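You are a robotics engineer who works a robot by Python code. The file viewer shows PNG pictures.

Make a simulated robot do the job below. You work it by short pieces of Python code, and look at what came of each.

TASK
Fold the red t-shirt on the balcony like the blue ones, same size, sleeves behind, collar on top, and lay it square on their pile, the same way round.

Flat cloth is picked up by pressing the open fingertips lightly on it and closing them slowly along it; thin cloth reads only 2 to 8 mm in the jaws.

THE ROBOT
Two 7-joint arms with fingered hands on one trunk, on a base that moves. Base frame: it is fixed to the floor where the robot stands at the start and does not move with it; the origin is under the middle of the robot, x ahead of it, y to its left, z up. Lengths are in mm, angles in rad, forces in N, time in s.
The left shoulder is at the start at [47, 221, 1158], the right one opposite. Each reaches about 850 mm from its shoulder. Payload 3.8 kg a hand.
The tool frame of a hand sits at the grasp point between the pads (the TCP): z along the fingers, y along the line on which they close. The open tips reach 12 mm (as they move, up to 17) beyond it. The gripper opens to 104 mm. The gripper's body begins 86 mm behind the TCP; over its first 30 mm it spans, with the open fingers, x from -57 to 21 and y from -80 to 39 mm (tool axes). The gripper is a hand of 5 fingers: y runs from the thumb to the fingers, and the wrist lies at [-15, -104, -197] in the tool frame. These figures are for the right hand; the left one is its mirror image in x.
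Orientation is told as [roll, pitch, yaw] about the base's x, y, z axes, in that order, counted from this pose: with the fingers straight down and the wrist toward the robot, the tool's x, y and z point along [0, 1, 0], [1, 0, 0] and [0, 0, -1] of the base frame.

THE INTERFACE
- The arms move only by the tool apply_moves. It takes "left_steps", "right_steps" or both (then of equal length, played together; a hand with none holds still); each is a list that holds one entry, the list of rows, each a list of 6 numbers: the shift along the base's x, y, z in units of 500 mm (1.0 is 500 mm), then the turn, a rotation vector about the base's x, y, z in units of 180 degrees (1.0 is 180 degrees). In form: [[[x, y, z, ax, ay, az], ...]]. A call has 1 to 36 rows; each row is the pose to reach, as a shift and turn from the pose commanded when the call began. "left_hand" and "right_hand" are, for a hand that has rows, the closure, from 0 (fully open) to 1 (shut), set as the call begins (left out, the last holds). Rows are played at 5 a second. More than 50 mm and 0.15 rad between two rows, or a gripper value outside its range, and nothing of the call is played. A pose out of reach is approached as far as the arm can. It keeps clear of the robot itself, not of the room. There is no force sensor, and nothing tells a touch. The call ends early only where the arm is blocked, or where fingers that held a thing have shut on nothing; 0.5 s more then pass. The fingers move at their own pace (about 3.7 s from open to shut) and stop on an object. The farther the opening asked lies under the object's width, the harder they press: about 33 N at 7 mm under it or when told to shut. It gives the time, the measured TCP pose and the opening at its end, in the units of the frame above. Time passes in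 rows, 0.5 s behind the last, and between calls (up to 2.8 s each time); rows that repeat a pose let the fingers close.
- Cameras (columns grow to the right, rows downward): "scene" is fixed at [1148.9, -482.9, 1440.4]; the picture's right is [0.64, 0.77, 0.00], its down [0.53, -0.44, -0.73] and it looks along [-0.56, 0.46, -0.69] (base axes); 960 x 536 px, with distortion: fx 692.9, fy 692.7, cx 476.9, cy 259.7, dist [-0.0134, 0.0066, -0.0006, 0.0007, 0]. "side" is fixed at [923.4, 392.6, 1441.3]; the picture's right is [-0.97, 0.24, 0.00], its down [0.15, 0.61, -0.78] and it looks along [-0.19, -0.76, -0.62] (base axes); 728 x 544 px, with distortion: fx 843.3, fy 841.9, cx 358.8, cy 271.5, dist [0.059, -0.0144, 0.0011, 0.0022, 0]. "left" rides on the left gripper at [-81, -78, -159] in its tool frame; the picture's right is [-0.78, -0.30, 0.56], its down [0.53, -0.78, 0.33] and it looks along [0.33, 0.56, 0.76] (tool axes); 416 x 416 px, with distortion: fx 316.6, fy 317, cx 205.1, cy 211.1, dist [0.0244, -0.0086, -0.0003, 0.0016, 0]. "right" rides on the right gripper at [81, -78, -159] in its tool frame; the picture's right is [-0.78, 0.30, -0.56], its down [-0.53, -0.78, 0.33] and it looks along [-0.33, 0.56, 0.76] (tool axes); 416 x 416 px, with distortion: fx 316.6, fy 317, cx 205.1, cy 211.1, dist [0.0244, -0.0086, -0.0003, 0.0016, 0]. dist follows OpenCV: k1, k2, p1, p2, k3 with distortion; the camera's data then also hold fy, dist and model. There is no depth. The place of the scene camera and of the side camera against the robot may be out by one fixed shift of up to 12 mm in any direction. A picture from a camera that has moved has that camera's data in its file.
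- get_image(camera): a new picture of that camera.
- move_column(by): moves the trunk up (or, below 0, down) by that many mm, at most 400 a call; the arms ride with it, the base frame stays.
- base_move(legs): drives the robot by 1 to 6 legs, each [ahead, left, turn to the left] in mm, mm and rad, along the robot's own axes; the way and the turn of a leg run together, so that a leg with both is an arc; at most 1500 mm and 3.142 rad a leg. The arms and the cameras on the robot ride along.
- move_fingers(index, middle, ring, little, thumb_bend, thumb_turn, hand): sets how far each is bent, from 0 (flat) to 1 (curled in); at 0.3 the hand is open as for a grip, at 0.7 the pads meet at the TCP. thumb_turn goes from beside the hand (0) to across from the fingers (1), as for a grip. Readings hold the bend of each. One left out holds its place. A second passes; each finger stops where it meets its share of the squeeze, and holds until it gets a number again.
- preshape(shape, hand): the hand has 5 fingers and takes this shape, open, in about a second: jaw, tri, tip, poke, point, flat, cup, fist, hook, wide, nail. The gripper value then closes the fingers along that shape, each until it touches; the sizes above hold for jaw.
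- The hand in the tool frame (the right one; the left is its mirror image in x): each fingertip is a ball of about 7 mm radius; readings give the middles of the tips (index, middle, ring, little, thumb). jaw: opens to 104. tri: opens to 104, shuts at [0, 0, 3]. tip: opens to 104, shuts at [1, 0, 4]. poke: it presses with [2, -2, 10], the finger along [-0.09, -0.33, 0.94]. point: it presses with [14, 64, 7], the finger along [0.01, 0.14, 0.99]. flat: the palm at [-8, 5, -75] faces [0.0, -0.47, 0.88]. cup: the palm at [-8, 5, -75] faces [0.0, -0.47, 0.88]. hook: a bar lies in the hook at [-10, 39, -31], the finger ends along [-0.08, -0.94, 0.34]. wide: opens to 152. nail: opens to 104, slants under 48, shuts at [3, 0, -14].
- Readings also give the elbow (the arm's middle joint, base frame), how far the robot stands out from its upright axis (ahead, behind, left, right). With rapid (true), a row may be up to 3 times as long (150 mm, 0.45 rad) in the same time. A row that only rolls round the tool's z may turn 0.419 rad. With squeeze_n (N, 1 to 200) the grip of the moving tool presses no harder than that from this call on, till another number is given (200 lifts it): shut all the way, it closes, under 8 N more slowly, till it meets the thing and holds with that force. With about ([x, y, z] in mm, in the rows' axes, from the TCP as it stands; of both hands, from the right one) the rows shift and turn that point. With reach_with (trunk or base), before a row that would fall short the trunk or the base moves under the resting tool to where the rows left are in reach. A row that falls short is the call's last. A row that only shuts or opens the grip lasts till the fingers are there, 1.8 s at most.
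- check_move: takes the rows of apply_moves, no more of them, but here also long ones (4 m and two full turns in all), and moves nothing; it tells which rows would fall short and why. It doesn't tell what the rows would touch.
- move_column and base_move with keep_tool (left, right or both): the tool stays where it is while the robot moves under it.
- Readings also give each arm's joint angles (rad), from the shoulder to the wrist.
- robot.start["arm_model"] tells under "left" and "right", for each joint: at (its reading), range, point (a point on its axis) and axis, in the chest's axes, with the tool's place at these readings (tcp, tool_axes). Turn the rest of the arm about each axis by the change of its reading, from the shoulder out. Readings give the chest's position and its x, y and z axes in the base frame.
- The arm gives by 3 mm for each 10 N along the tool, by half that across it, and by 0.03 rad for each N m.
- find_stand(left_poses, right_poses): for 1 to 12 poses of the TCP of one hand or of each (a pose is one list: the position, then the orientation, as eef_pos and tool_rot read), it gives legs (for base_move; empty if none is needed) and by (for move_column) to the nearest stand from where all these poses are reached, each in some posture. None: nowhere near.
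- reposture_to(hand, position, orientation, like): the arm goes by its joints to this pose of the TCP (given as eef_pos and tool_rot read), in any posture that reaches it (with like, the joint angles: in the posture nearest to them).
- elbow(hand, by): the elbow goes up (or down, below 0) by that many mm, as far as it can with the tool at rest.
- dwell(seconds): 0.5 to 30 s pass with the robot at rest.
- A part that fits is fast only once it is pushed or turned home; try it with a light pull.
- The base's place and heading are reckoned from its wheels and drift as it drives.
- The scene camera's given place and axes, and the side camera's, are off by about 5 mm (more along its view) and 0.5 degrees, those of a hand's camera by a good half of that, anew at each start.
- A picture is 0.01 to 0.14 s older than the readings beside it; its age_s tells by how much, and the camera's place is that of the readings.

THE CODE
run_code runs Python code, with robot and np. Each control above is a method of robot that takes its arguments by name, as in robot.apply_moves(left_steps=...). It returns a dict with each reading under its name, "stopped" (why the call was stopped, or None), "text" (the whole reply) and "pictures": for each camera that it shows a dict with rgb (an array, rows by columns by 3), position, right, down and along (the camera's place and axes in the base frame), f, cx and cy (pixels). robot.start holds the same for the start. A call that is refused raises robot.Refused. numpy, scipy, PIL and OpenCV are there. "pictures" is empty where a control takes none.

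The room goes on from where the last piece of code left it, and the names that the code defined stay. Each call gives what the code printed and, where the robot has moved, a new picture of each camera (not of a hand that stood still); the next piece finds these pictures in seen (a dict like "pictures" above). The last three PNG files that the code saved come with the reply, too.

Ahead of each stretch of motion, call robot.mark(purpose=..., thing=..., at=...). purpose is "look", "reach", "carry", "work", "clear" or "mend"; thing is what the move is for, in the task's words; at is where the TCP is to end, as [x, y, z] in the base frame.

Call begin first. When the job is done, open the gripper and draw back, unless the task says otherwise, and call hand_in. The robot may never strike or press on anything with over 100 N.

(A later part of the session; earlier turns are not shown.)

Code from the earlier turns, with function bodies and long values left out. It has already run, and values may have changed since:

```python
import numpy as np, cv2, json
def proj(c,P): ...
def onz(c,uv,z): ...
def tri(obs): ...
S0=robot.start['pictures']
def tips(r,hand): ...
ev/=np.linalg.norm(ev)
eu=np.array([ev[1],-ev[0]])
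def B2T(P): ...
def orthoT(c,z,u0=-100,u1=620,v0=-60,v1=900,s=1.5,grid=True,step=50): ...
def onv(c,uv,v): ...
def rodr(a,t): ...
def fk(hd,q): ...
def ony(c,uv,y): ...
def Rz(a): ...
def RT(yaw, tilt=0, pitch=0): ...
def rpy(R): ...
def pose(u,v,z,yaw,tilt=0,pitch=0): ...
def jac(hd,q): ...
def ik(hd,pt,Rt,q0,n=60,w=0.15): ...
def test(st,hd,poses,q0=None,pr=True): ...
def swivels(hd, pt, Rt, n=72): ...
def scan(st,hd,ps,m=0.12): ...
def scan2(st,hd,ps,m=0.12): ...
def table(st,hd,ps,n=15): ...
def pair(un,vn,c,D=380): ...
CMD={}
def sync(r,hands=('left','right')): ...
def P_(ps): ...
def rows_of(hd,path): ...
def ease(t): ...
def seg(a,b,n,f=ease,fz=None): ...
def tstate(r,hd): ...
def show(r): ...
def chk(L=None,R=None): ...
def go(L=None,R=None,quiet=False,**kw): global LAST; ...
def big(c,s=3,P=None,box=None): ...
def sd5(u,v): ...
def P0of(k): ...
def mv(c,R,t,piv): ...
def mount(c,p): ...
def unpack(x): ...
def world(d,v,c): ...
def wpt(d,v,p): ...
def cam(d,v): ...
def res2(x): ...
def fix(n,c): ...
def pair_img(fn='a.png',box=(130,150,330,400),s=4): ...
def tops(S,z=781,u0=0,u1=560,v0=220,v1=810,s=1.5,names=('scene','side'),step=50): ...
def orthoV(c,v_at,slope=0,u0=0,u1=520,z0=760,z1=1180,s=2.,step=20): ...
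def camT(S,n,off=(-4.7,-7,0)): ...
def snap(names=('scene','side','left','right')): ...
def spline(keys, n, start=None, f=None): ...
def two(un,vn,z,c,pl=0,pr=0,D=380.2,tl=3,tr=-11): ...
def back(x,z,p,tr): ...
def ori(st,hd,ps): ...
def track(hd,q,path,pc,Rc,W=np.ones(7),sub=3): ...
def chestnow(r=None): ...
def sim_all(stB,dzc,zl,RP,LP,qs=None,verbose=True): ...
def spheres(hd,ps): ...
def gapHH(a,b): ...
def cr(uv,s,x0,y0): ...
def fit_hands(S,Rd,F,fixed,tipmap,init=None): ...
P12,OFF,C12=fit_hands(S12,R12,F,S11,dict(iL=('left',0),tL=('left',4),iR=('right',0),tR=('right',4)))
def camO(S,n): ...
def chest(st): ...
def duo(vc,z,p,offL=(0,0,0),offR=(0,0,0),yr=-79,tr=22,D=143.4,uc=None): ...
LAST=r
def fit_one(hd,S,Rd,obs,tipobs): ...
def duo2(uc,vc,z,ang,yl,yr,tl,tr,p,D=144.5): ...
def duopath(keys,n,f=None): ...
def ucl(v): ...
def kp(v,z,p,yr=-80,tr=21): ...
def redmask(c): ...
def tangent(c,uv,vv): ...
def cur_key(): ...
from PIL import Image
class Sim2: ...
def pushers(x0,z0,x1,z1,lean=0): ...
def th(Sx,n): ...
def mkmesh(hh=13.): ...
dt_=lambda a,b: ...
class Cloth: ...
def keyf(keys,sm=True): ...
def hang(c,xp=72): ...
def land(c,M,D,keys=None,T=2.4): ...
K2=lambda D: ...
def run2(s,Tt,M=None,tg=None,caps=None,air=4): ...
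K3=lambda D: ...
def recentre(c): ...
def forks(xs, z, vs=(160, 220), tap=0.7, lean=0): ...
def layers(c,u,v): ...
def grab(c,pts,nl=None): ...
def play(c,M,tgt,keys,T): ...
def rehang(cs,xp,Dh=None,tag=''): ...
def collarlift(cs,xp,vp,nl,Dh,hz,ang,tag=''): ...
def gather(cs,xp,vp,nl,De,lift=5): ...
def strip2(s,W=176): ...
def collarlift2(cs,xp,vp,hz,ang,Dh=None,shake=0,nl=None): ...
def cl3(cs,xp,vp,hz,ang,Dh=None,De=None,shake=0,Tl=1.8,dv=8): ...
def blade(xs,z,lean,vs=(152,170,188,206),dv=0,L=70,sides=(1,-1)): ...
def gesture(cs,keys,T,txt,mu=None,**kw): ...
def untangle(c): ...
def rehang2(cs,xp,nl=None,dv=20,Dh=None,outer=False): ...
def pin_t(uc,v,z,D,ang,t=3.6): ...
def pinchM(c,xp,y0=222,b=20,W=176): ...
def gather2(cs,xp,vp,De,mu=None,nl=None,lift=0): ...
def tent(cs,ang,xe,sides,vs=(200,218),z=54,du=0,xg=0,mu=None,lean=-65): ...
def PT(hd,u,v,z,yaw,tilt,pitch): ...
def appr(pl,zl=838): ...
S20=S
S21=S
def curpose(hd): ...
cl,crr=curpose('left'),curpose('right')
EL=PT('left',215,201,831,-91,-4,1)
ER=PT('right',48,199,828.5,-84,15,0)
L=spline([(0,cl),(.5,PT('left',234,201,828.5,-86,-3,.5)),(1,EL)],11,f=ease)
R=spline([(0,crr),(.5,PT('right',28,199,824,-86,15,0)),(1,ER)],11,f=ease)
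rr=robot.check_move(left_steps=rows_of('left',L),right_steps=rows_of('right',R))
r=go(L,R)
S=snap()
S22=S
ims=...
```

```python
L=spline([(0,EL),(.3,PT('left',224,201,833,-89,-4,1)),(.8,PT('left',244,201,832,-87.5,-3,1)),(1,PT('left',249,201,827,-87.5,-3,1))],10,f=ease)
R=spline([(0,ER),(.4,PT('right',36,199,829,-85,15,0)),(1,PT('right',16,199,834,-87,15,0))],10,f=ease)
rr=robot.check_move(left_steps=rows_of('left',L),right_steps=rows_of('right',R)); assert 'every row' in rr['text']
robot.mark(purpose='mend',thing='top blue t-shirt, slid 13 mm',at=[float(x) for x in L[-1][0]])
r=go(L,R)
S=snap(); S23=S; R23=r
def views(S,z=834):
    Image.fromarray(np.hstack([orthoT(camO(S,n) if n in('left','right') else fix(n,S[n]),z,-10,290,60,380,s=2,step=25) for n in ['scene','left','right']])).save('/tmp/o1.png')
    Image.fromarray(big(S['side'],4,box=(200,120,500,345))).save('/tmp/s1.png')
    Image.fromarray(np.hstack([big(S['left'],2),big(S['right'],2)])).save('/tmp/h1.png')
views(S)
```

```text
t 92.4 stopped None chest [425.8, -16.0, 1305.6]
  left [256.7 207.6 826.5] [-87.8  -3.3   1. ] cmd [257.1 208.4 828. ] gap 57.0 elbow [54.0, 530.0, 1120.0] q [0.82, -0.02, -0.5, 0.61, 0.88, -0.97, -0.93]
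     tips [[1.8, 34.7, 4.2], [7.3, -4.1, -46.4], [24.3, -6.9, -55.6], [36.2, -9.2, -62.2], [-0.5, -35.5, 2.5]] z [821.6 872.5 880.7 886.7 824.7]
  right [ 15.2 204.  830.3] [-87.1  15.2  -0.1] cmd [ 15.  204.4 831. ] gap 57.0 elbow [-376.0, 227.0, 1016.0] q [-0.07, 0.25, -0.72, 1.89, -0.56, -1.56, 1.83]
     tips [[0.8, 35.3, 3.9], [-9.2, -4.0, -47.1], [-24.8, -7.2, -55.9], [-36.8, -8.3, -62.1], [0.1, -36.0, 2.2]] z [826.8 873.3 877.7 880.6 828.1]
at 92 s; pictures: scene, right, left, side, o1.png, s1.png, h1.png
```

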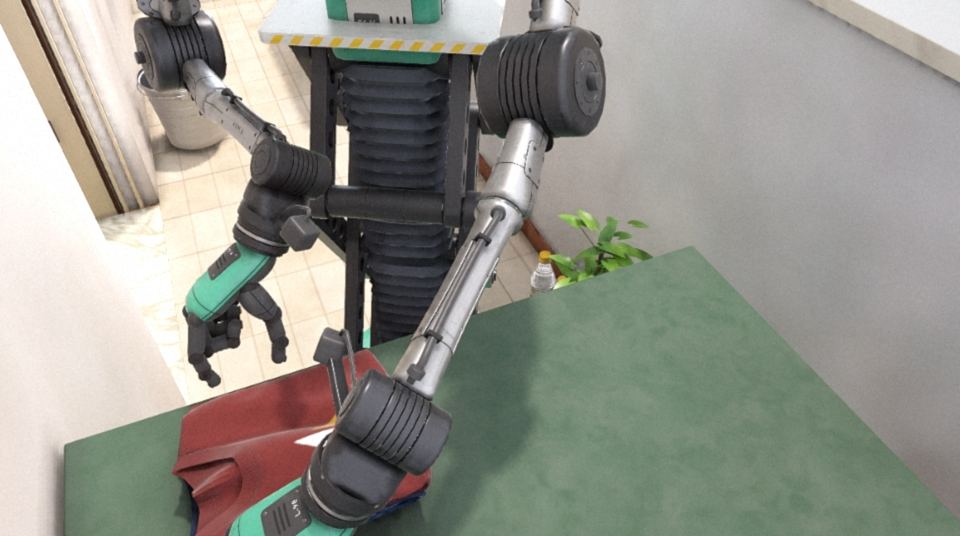

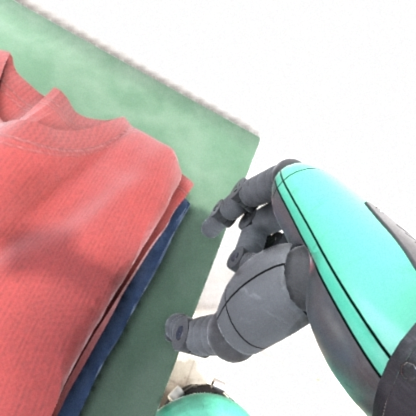

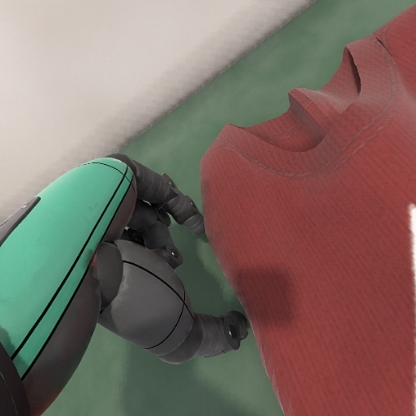

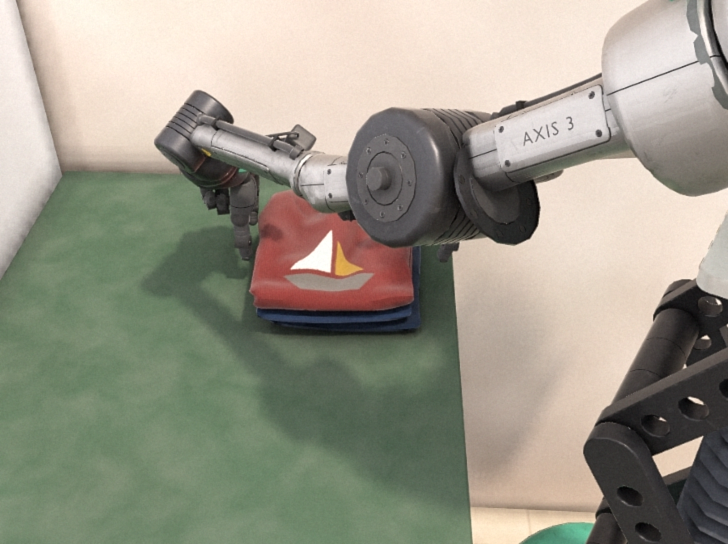

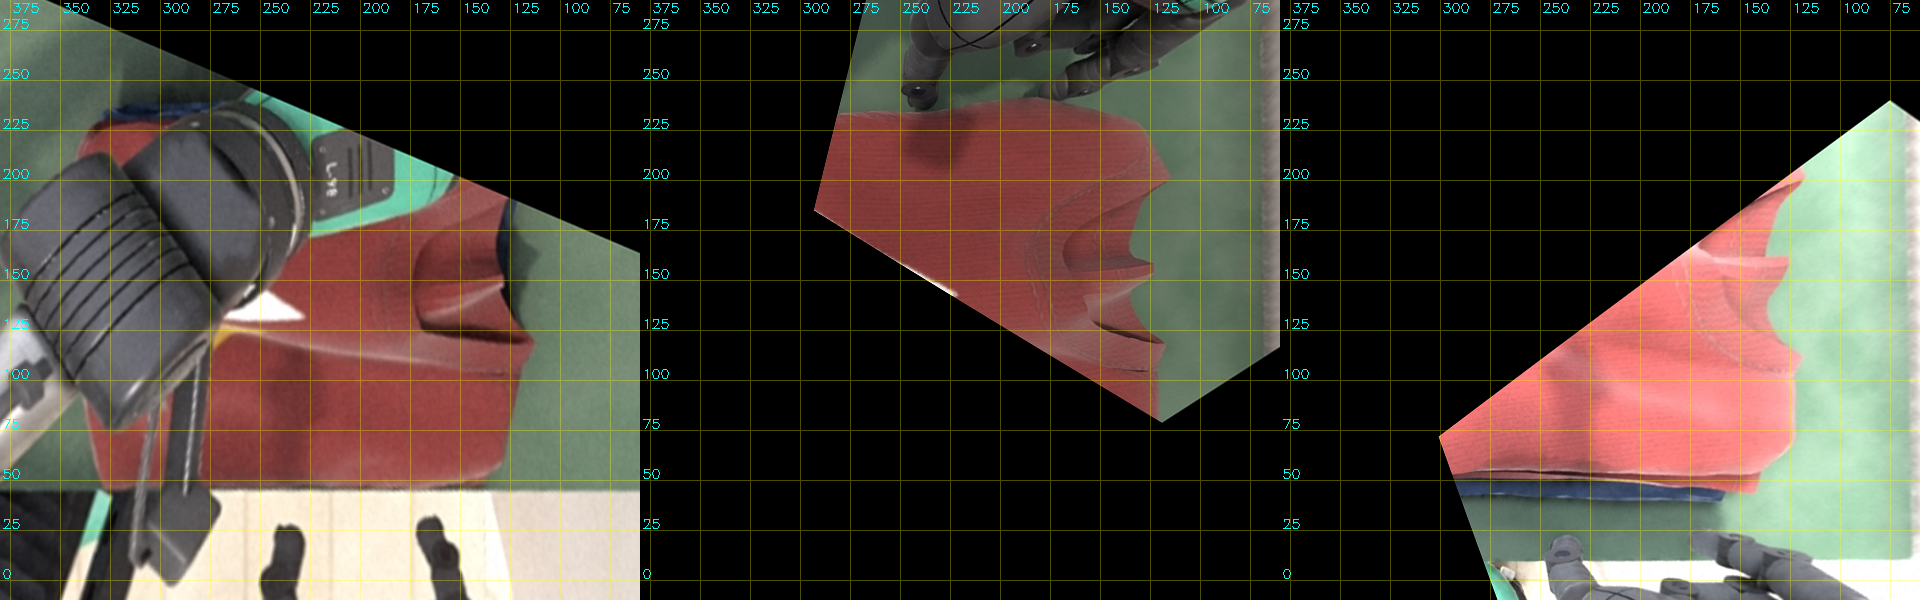

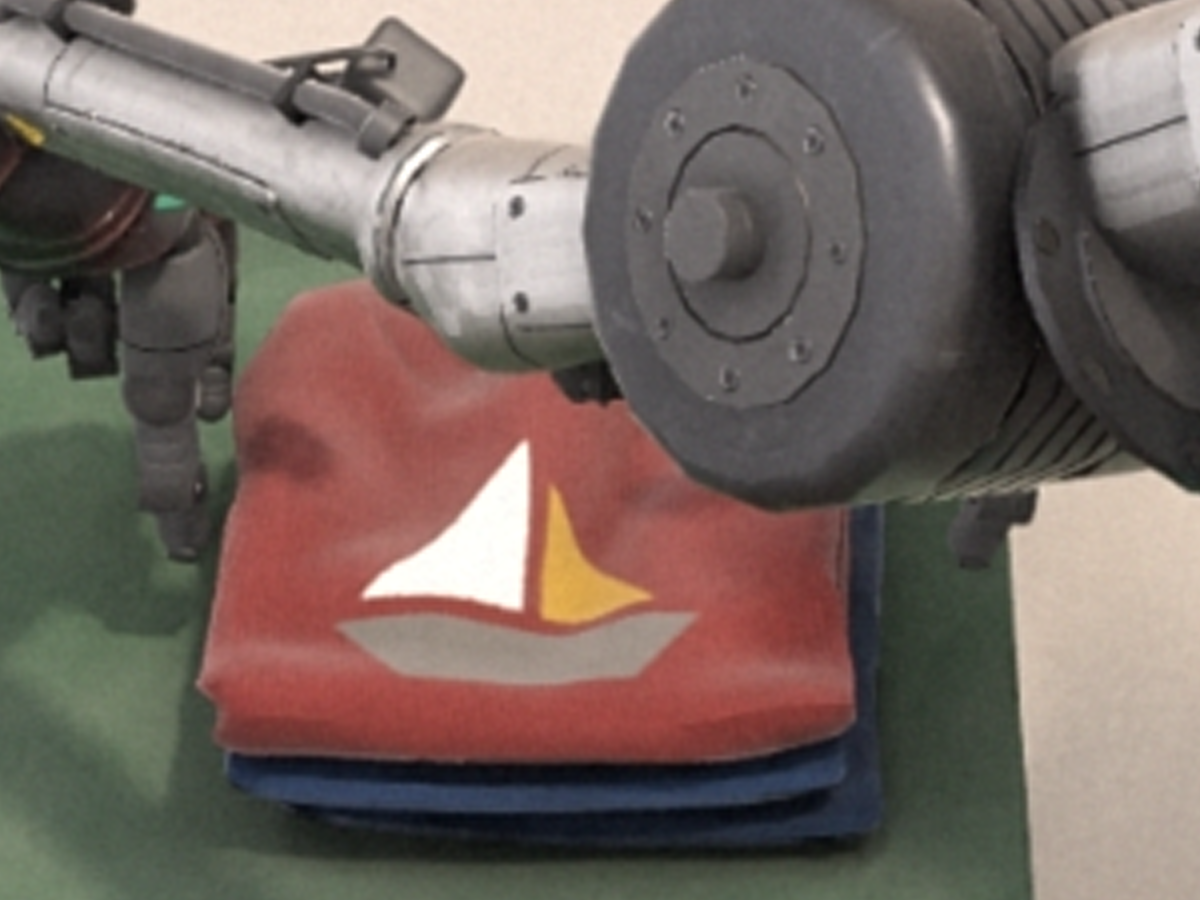

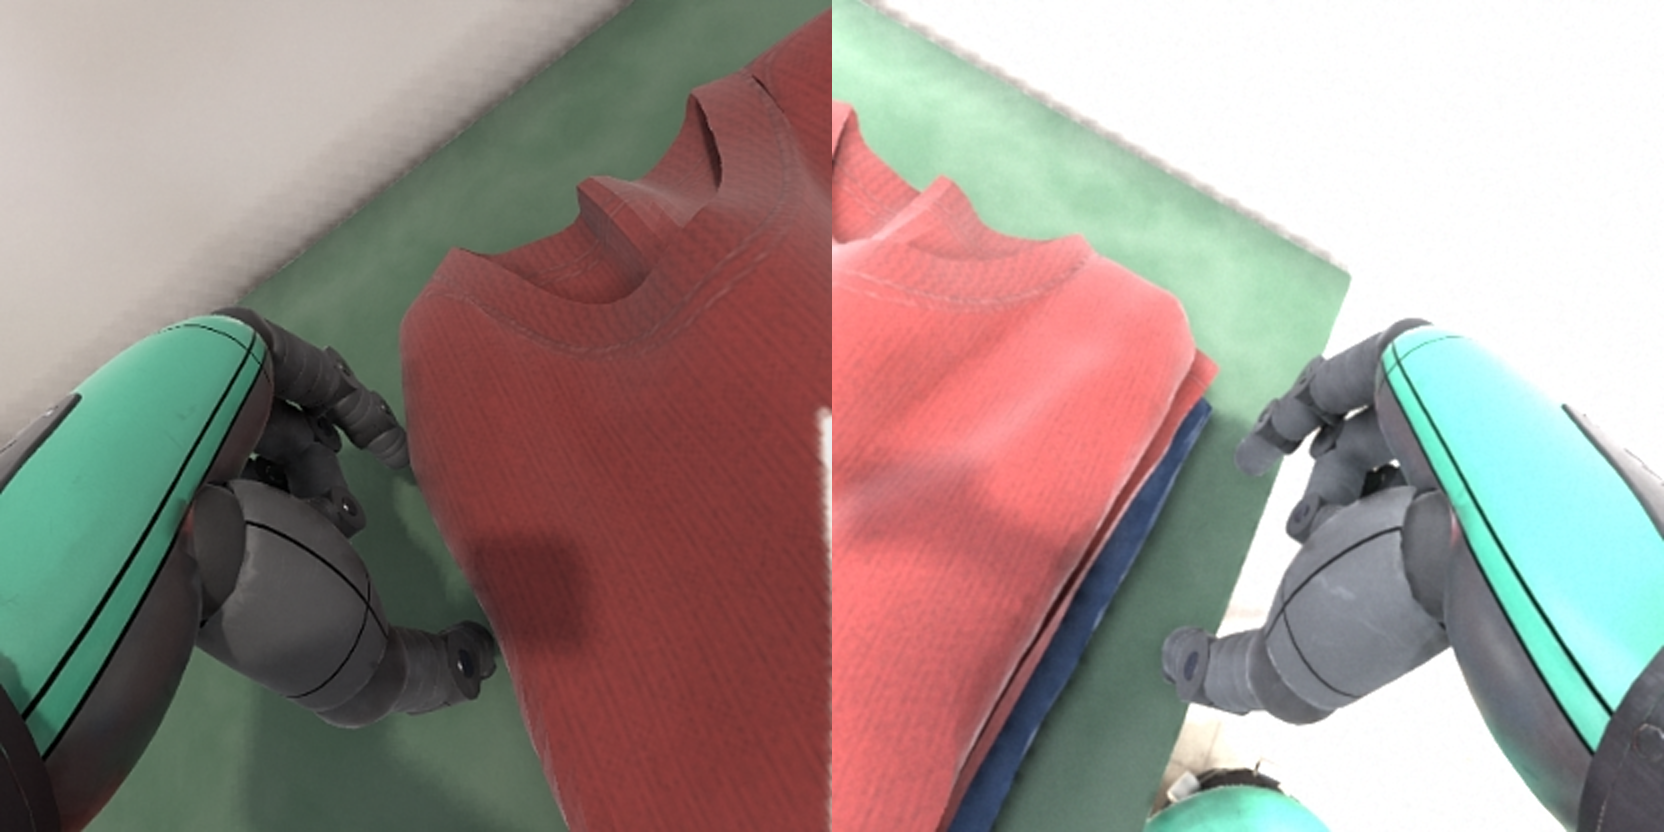

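```python
A0=PT('left',249,201,827,-87.5,-3,1)
L=spline([(0,A0),(.35,PT('left',248,201,816.5,-87,-3,1)),(.55,PT('left',242,201,815,-86.5,-3,1)),(1,PT('left',228.5,201,815,-86.5,-3,1))],10,f=ease)
rr=robot.check_move(left_steps=rows_of('left',L)); print(rr['text']); assert 'every row' in rr['text']
robot.mark(purpose='mend',thing='top blue t-shirt, back square on the pile',at=[float(x) for x in L[-1][0]])
r=go(L,None)
S=snap(); S24=S; R24=r
views(S)
Image.fromarray(np.vstack([big(Sx['side'],7,box=(240,285,440,345)) for Sx in(S0,S21,S23,S24)])).save('/tmp/s1.png')
```

```text
every row is in reach
left fingertips at the last pose, as now bent (base frame): [[830.0, -464.0, 809.0], [848.0, -429.0, 861.0], [866.0, -430.0, 868.0], [877.0, -431.0, 874.0], [845.0, -394.0, 812.0]]
t 94.9 stopped None chest [425.8, -16.0, 1304.6]
  left [236.5 208.2 814.5] [-87.   -3.2   1. ] cmd [236.6 208.4 816. ] gap 56.2 elbow [45.0, 547.0, 1101.0] q [0.74, 0.02, -0.58, 0.74, 0.89, -0.94, -0.83]
     tips [[0.0, 34.8, 4.4], [7.3, -4.1, -46.4], [24.3, -6.9, -55.6], [36.2, -9.2, -62.2], [-0.5, -35.5, 2.5]] z [809.5 860.5 868.8 874.7 812.6]
  right [ 15.4 204.  830.2] [-87.1  15.2  -0. ] cmd [ 15.  204.4 831. ] gap 57.0 elbow [-376.0, 227.0, 1015.0] q [-0.06, 0.25, -0.72, 1.89, -0.56, -1.56, 1.83]
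     tips [[0.8, 35.3, 3.9], [-9.2, -4.0, -47.1], [-24.8, -7.2, -55.9], [-36.8, -8.3, -62.1], [0.1, -36.0, 2.2]] z [826.6 873.2 877.7 880.5 828.1]
at 95 s; pictures: scene, left, side, o1.png, h1.png, s1.png
```

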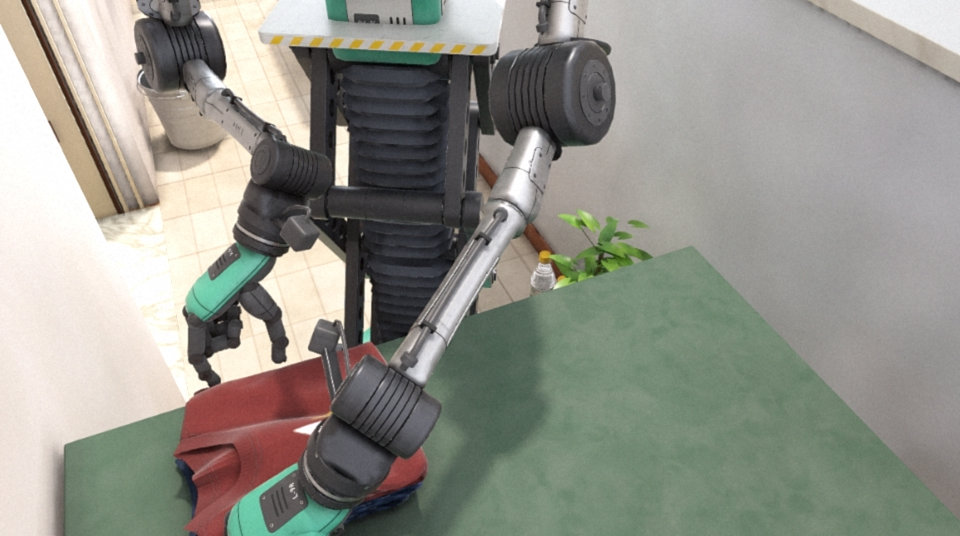

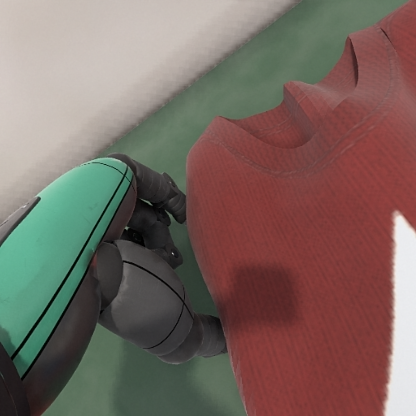

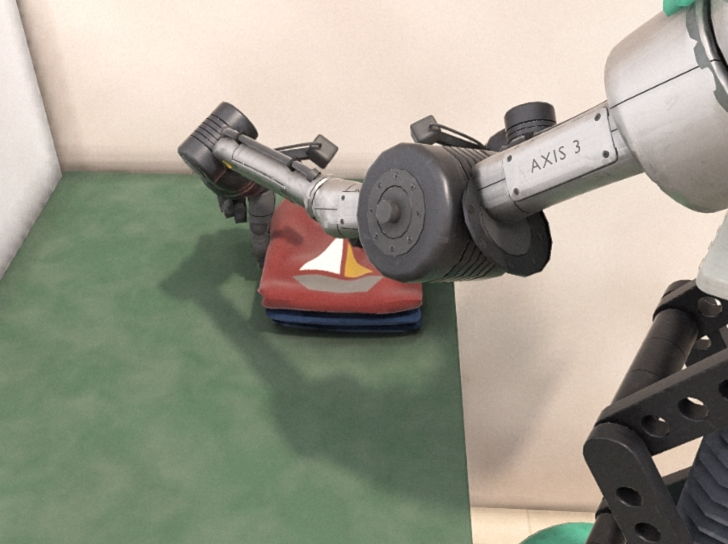

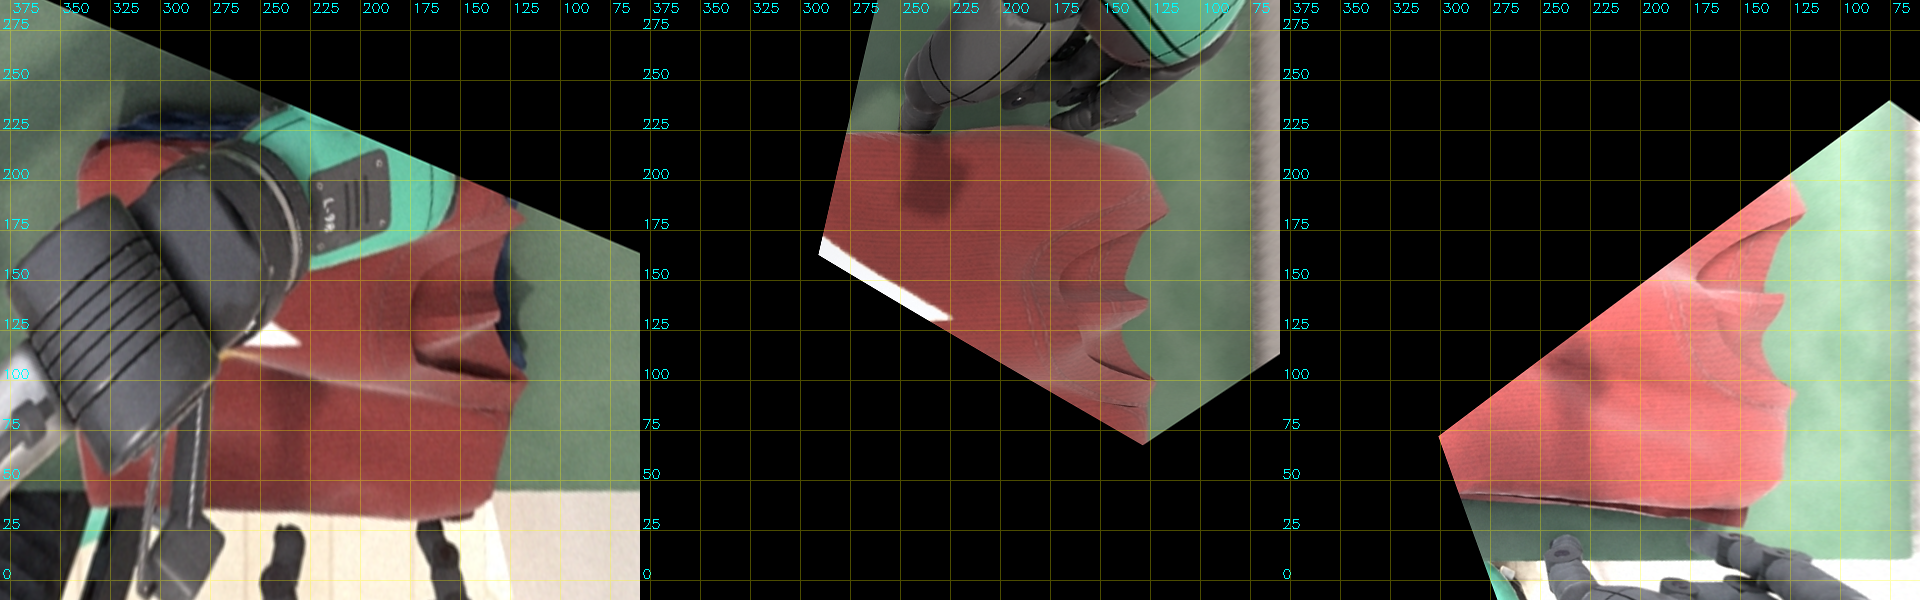

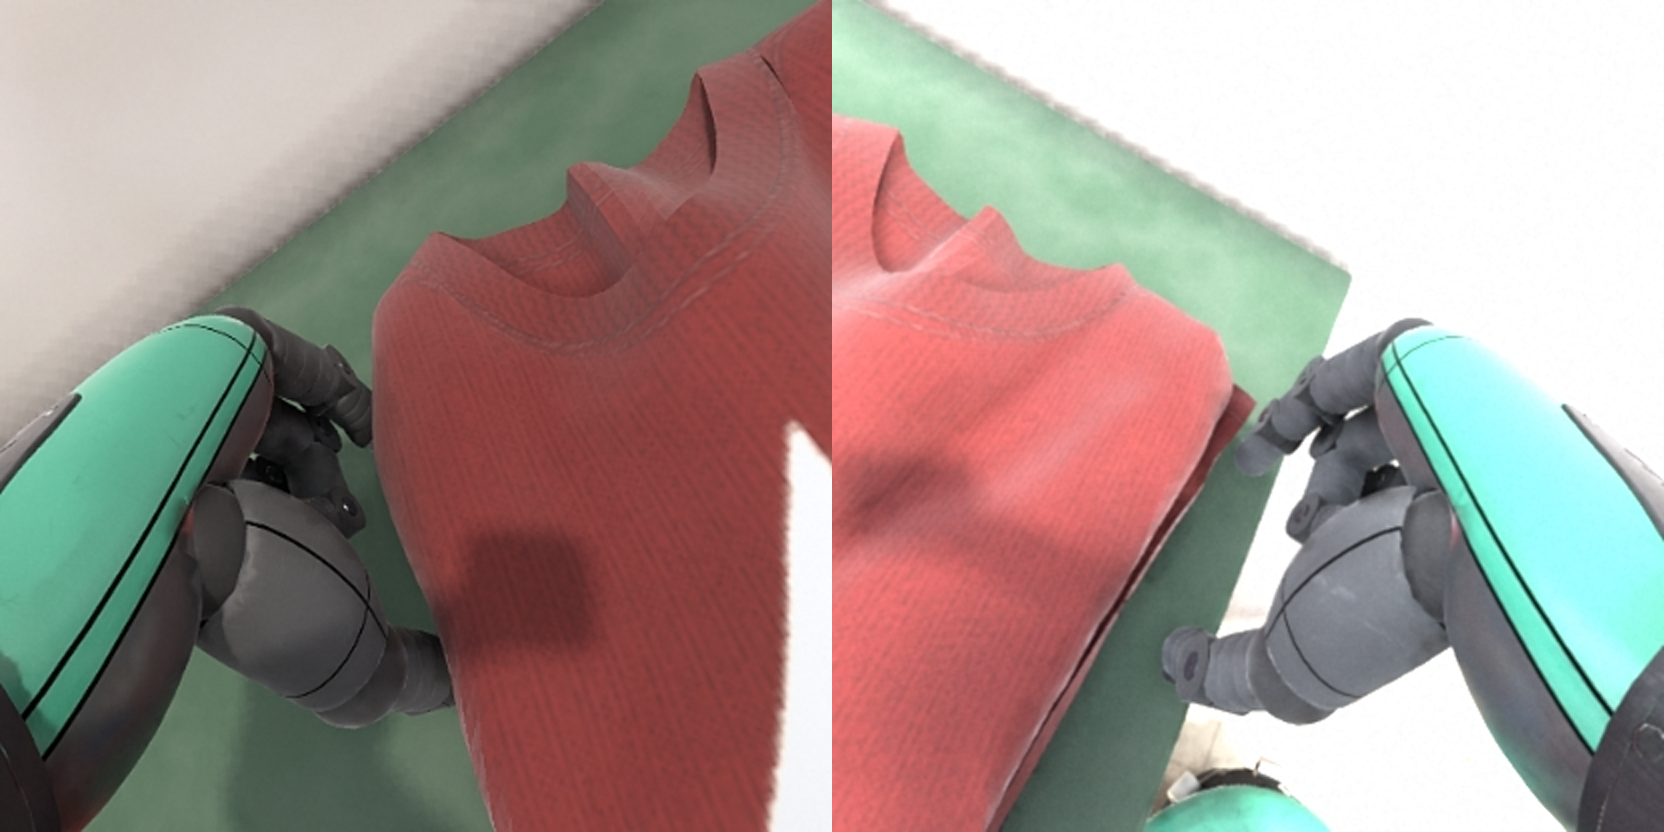

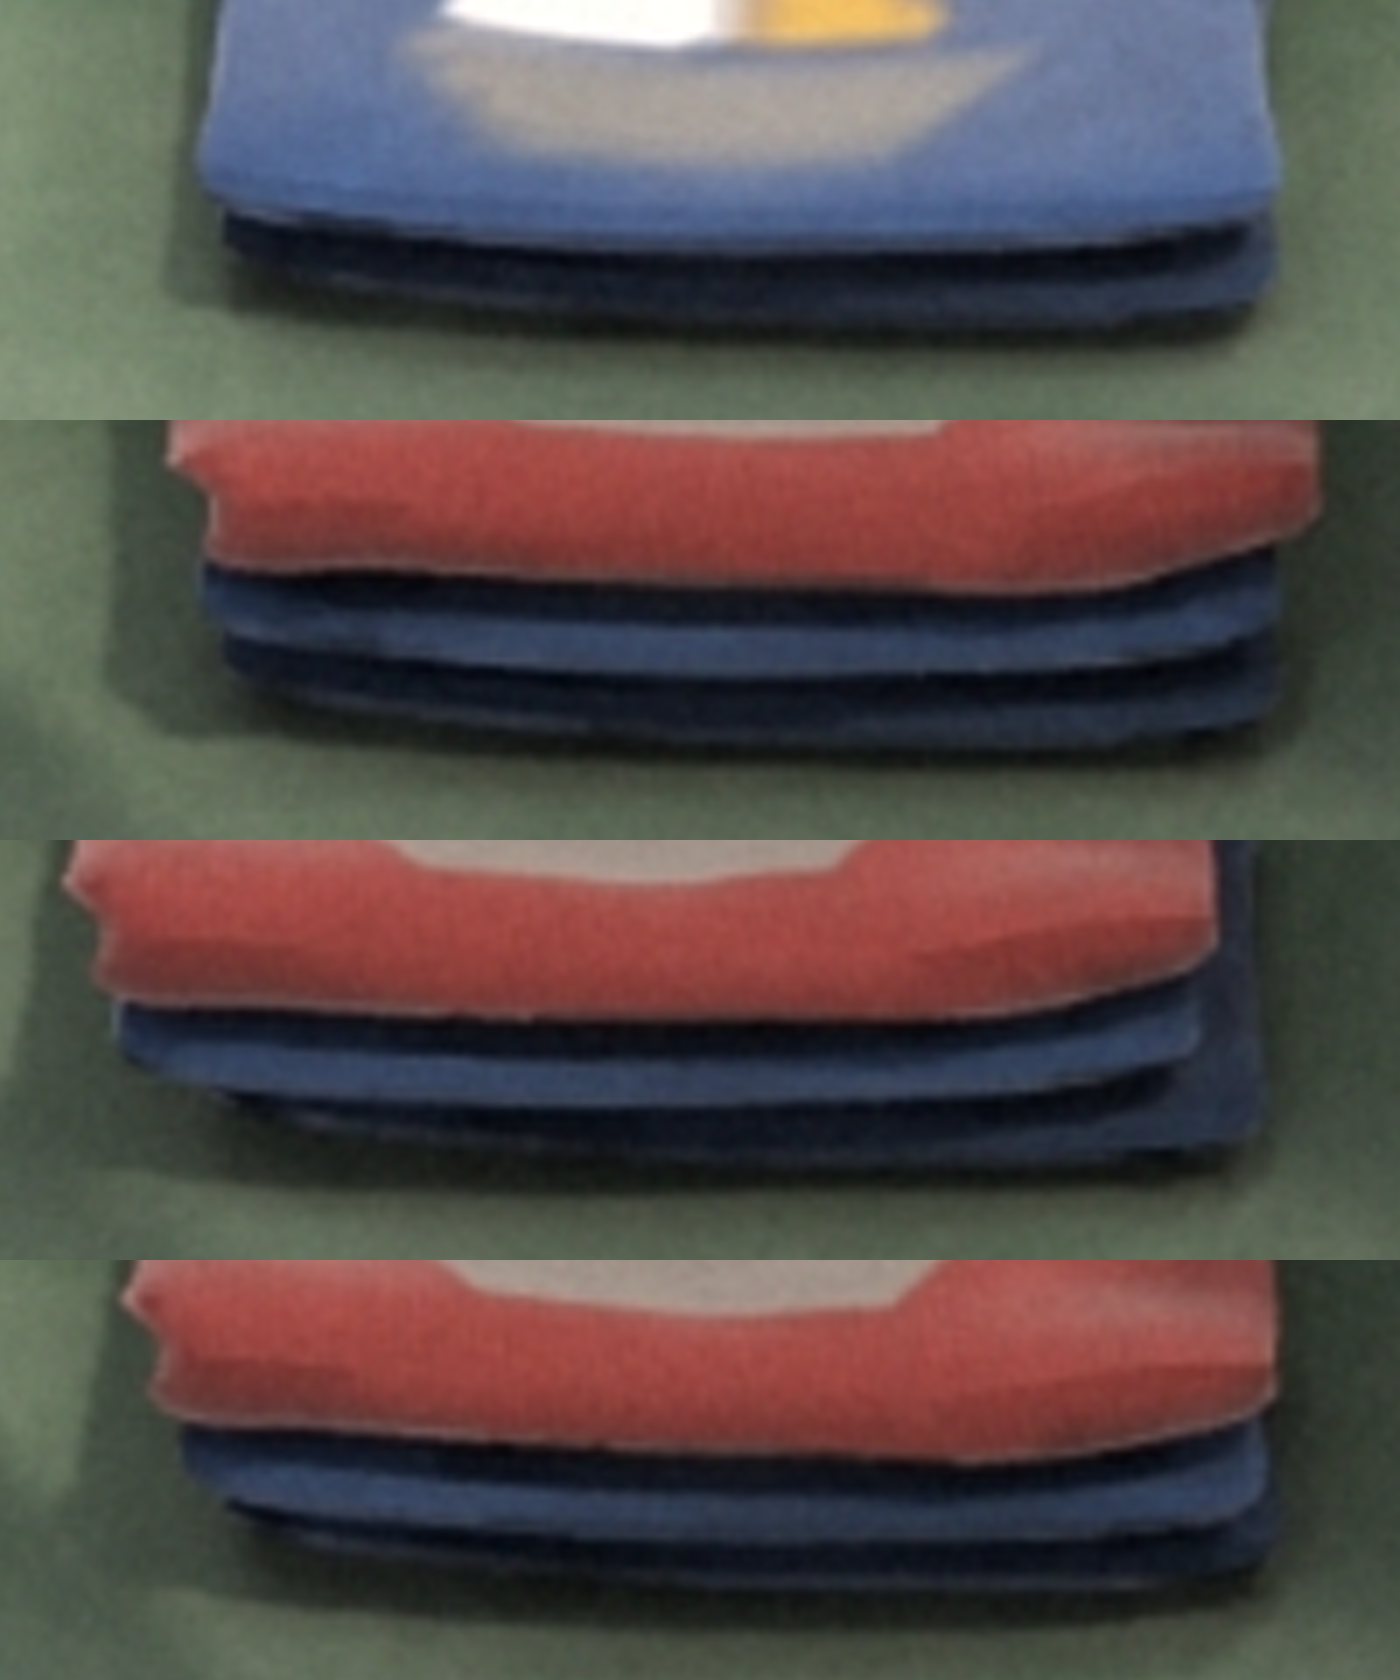

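```python
Image.fromarray(big(S['scene'],7,box=(165,320,345,536))).save('/tmp/s1.png')
Image.fromarray(np.hstack([big(S['right'],4,box=(0,40,250,360)),big(S['left'],4,box=(166,0,416,320))])).save('/tmp/s2.png')
for hd in('left','right'):
    T_=tips(R24,hd)+np.r_[OFF[hd][0]*eu+OFF[hd][1]*ev,OFF[hd][2]]
    print(hd,[B2T(p).round(1) for p in T_[[0,4]]],(proj(fix('scene',S['scene']),T_[[0,4]])+.5-(165,320))*7)
```

```text
left [array([229.9, 166.1, 808.5]), array([225.9, 236.3, 811.6])] [[ 629.2 1751.9]
 [1155.6 1503.4]]
right [array([ 20. , 163.5, 829.6]), array([ 15.2, 234.6, 831.1])] [[336.5 430.2]
 [791.6 258.1]]
at 95 s; pictures: s1.png, s2.png
```

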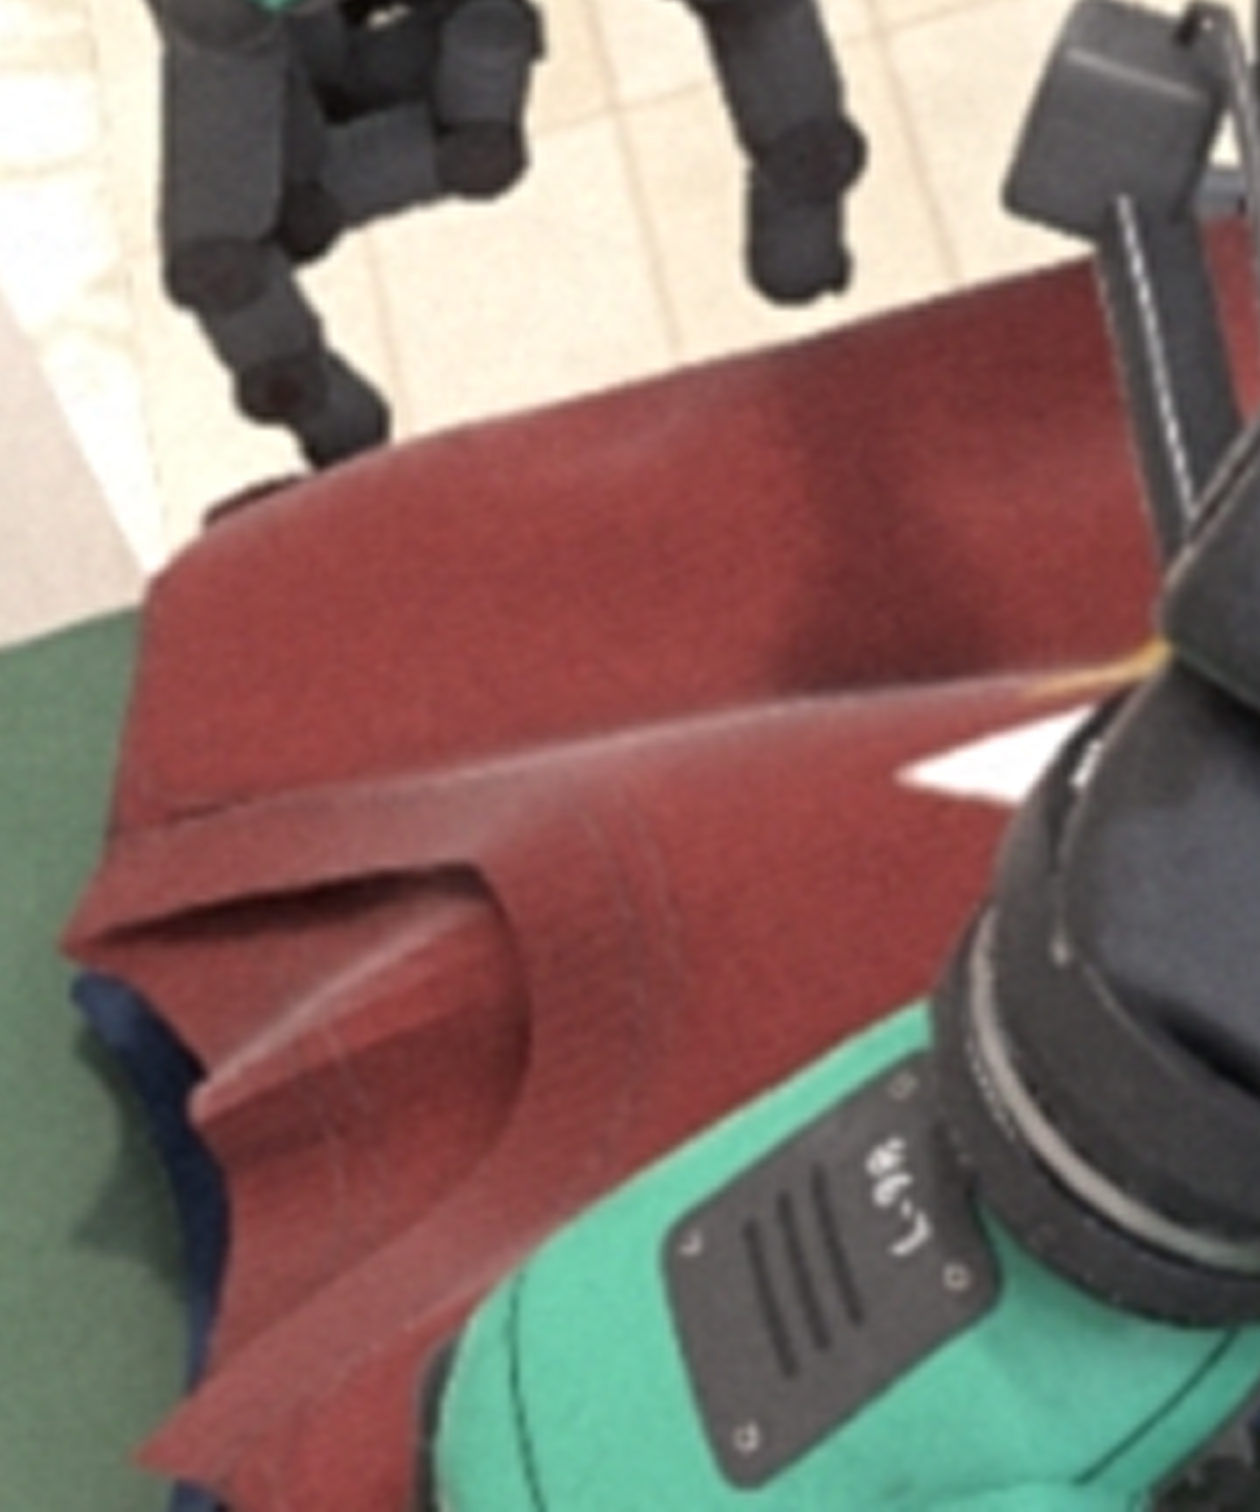

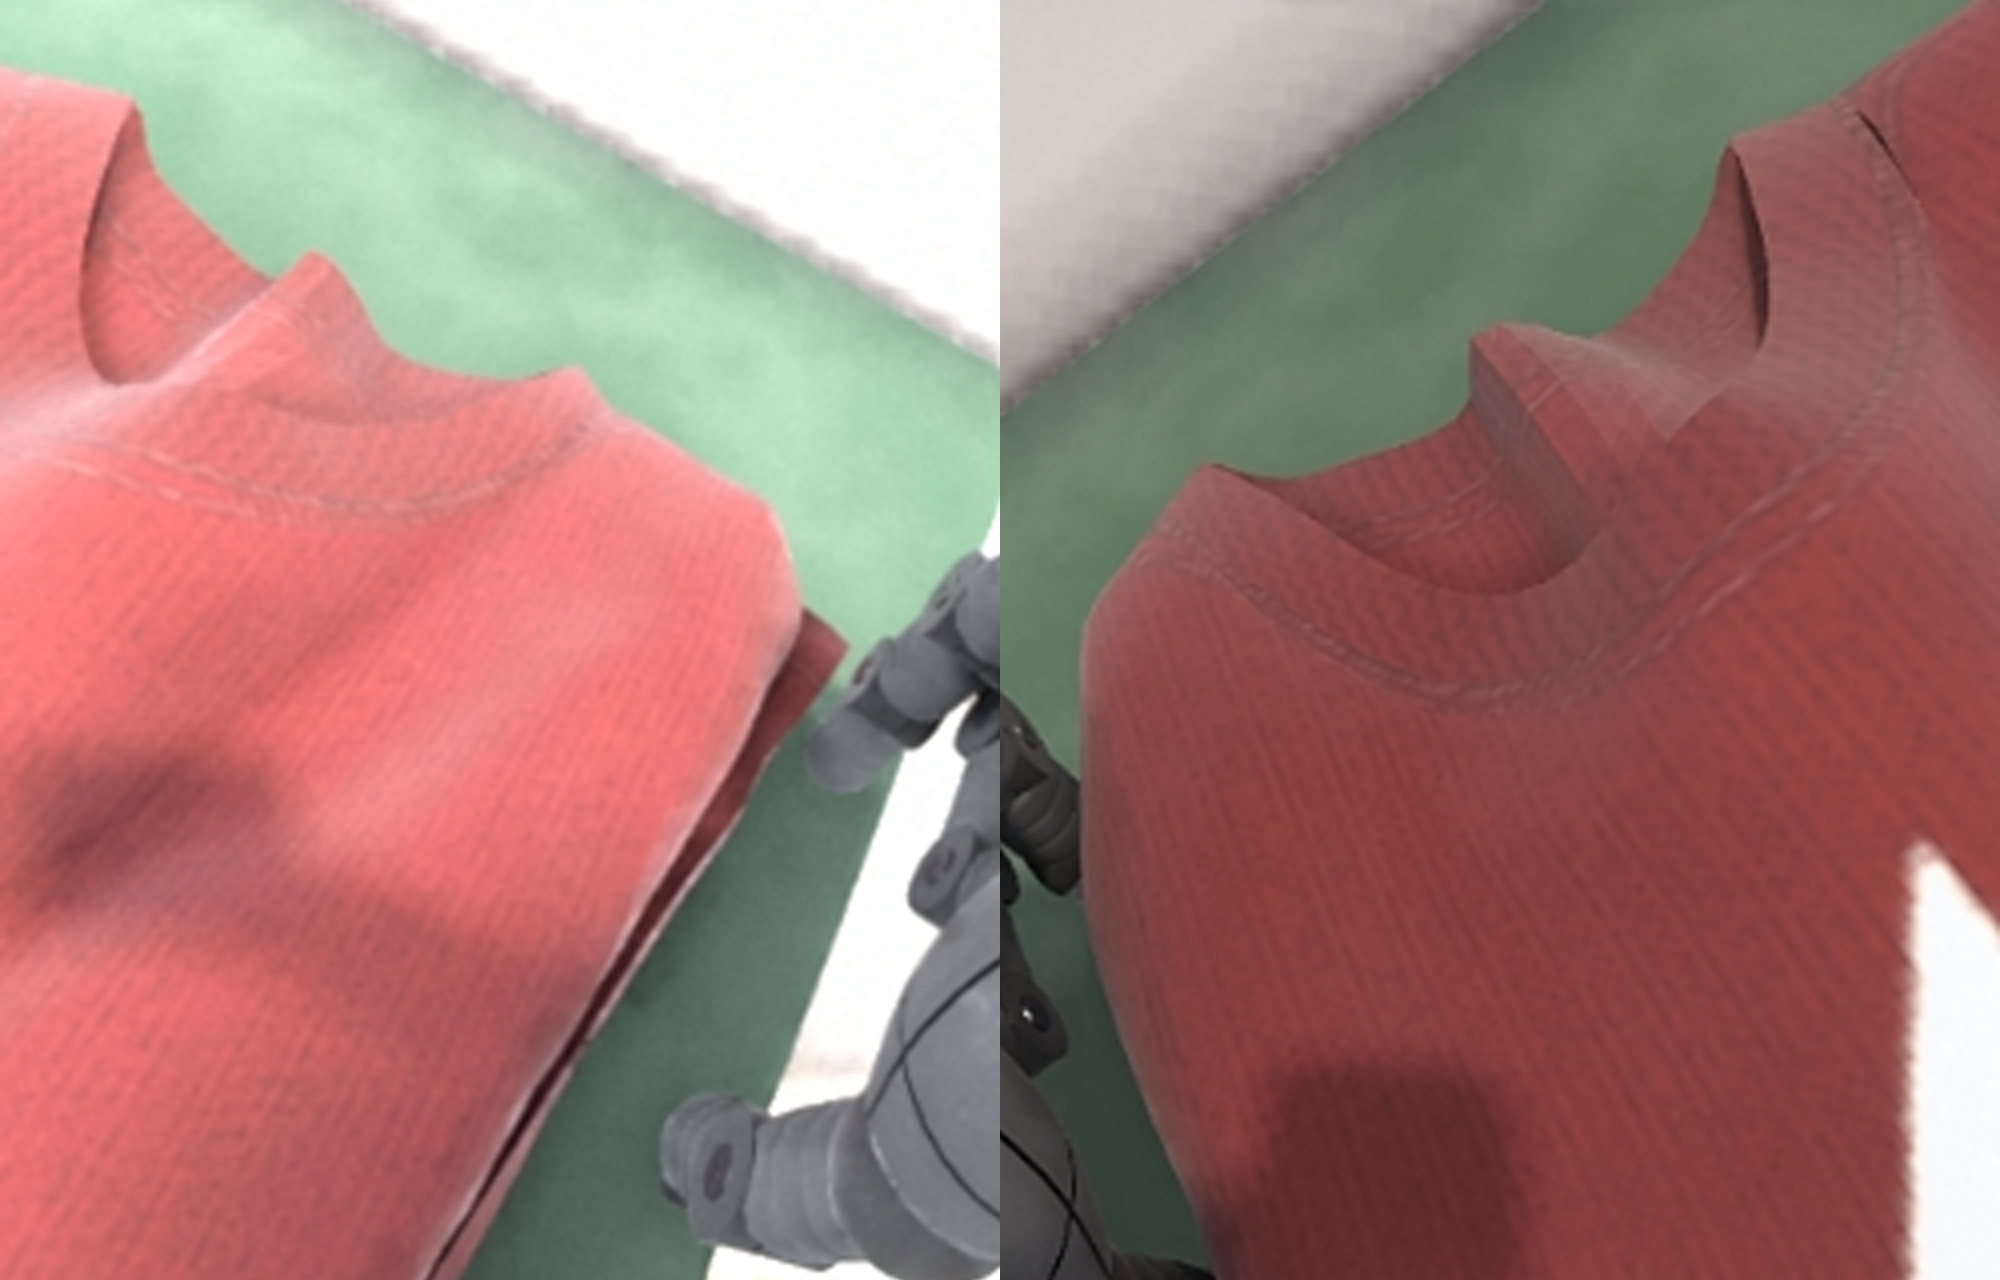

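```python
sc=lambda p:cr(p,7,165,320); rc=lambda p:cr(p,4,0,40); lc=lambda p:cr((p[0]-1000,p[1]),4,166,0)
C={n:(camO(S,n) if n in('left','right') else fix(n,S[n])) for n in S}
F={'neck_near':{'scene':sc((64,948)),'right':rc((572,368)),'left':lc((1733,143))},
   'neck_far':{'scene':sc((135,1464)),'right':rc((133,100)),'left':lc((1209,464))},
   'ruck':{'scene':sc((194,1100)),'right':rc((312,252)),'left':lc((1488,330))},
   'sail':{'scene':sc((893,776)),'left':lc((1920,842))},
   'hem':{'scene':sc((207,517)),'right':rc((848,646))},
   'ribmid':{'scene':sc((530,1020)),'left':lc((1530,590)),'right':rc((115,384))}}
for k,f in F.items():
    P,e=tri([(C[n],uv) for n,uv in f.items()]); print(k,B2T(P).round(1),np.round(e,1))
# height map of the top by plane sweep between the two hand cameras and the scene camera
def gray(c,z): 
    im=orthoT(c,z,20,240,110,345,s=2,grid=False).astype(np.float32); g=im[...,0]*.5+im[...,1]*.5; return cv2.GaussianBlur(g,(0,0),1)-cv2.GaussianBlur(g,(0,0),5)
# side-camera ridge check
print(B2T(onz(C['side'],(341,232),850)))
```

```text
neck_near [ 96.1 115.9 827. ] [1.  0.6 0.6]
neck_far [182.9 118.6 835.7] [0.5 0.4 0.3]
ruck [138.3 133.9 841.8] [1.8 1.2 0.7]
sail [133.7 230.4 855.2] [0.6 0.6]
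hem [ 25.5 142.6 825.4] [0.1 0.1]
ribmid [147.  176.9 843.7] [2.8 4.2 2.3]
[134.9 226.3 850. ]
at 95 s; pictures: none, as the robot has not moved
```

```python
B0=PT('right',16,199,834,-87,15,0); B1=PT('right',30.5,185,832,-79,15,0)
R=spline([(0,B0),(.4,PT('right',12,187,831,-83,15,0)),(1,B1)],9,f=ease)
rr=robot.check_move(right_steps=rows_of('right',R)); print(rr['text']); assert 'every row' in rr['text']
print(min(gapHH(CMD['left'],b) for b in R),[a[1].round().tolist() for a in track('right',LAST['right_joint angles'],R,*chestnow())][-1])
robot.mark(purpose='mend',thing='red t-shirt, hem corner sticking out',at=[float(x) for x in R[-1][0]])
r=go(None,R)
S=snap(); S25=S; R25=r
views(S)
```

```text
every row is in reach
right fingertips at the last pose, as now bent (base frame): [[632.0, -422.0, 824.0], [613.0, -380.0, 871.0], [596.0, -375.0, 875.0], [584.0, -373.0, 878.0], [639.0, -351.0, 825.0]]
63.12361841434824 [-375.0, 206.0, 1019.0]
t 97.2 stopped None chest [425.6, -15.8, 1304.6]
  left [236.7 208.3 814.5] [-86.9  -3.2   1. ] cmd [236.6 208.4 816. ] gap 55.6 elbow [46.0, 546.0, 1101.0] q [0.74, 0.02, -0.58, 0.74, 0.89, -0.94, -0.83]
     tips [[0.0, 34.8, 4.4], [8.3, -3.8, -48.6], [25.3, -6.5, -55.8], [37.0, -7.9, -61.5], [-0.5, -35.5, 2.5]] z [809.5 862.6 868.9 874.  812.6]
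  right [ 29.  189.8 828.1] [-79.2  15.3  -0.3] cmd [ 29.5 190.4 829. ] gap 55.9 elbow [-377.0, 204.0, 1020.0] q [-0.03, 0.32, -0.71, 1.89, -0.46, -1.45, 1.74]
     tips [[-0.6, 33.1, 3.9], [-9.2, -4.0, -47.1], [-24.8, -7.2, -55.9], [-36.8, -8.3, -62.1], [0.1, -36.0, 2.2]] z [824.3 871.1 875.4 878.2 825.8]
at 97 s; pictures: scene, right, side, o1.png, s1.png, h1.png
```

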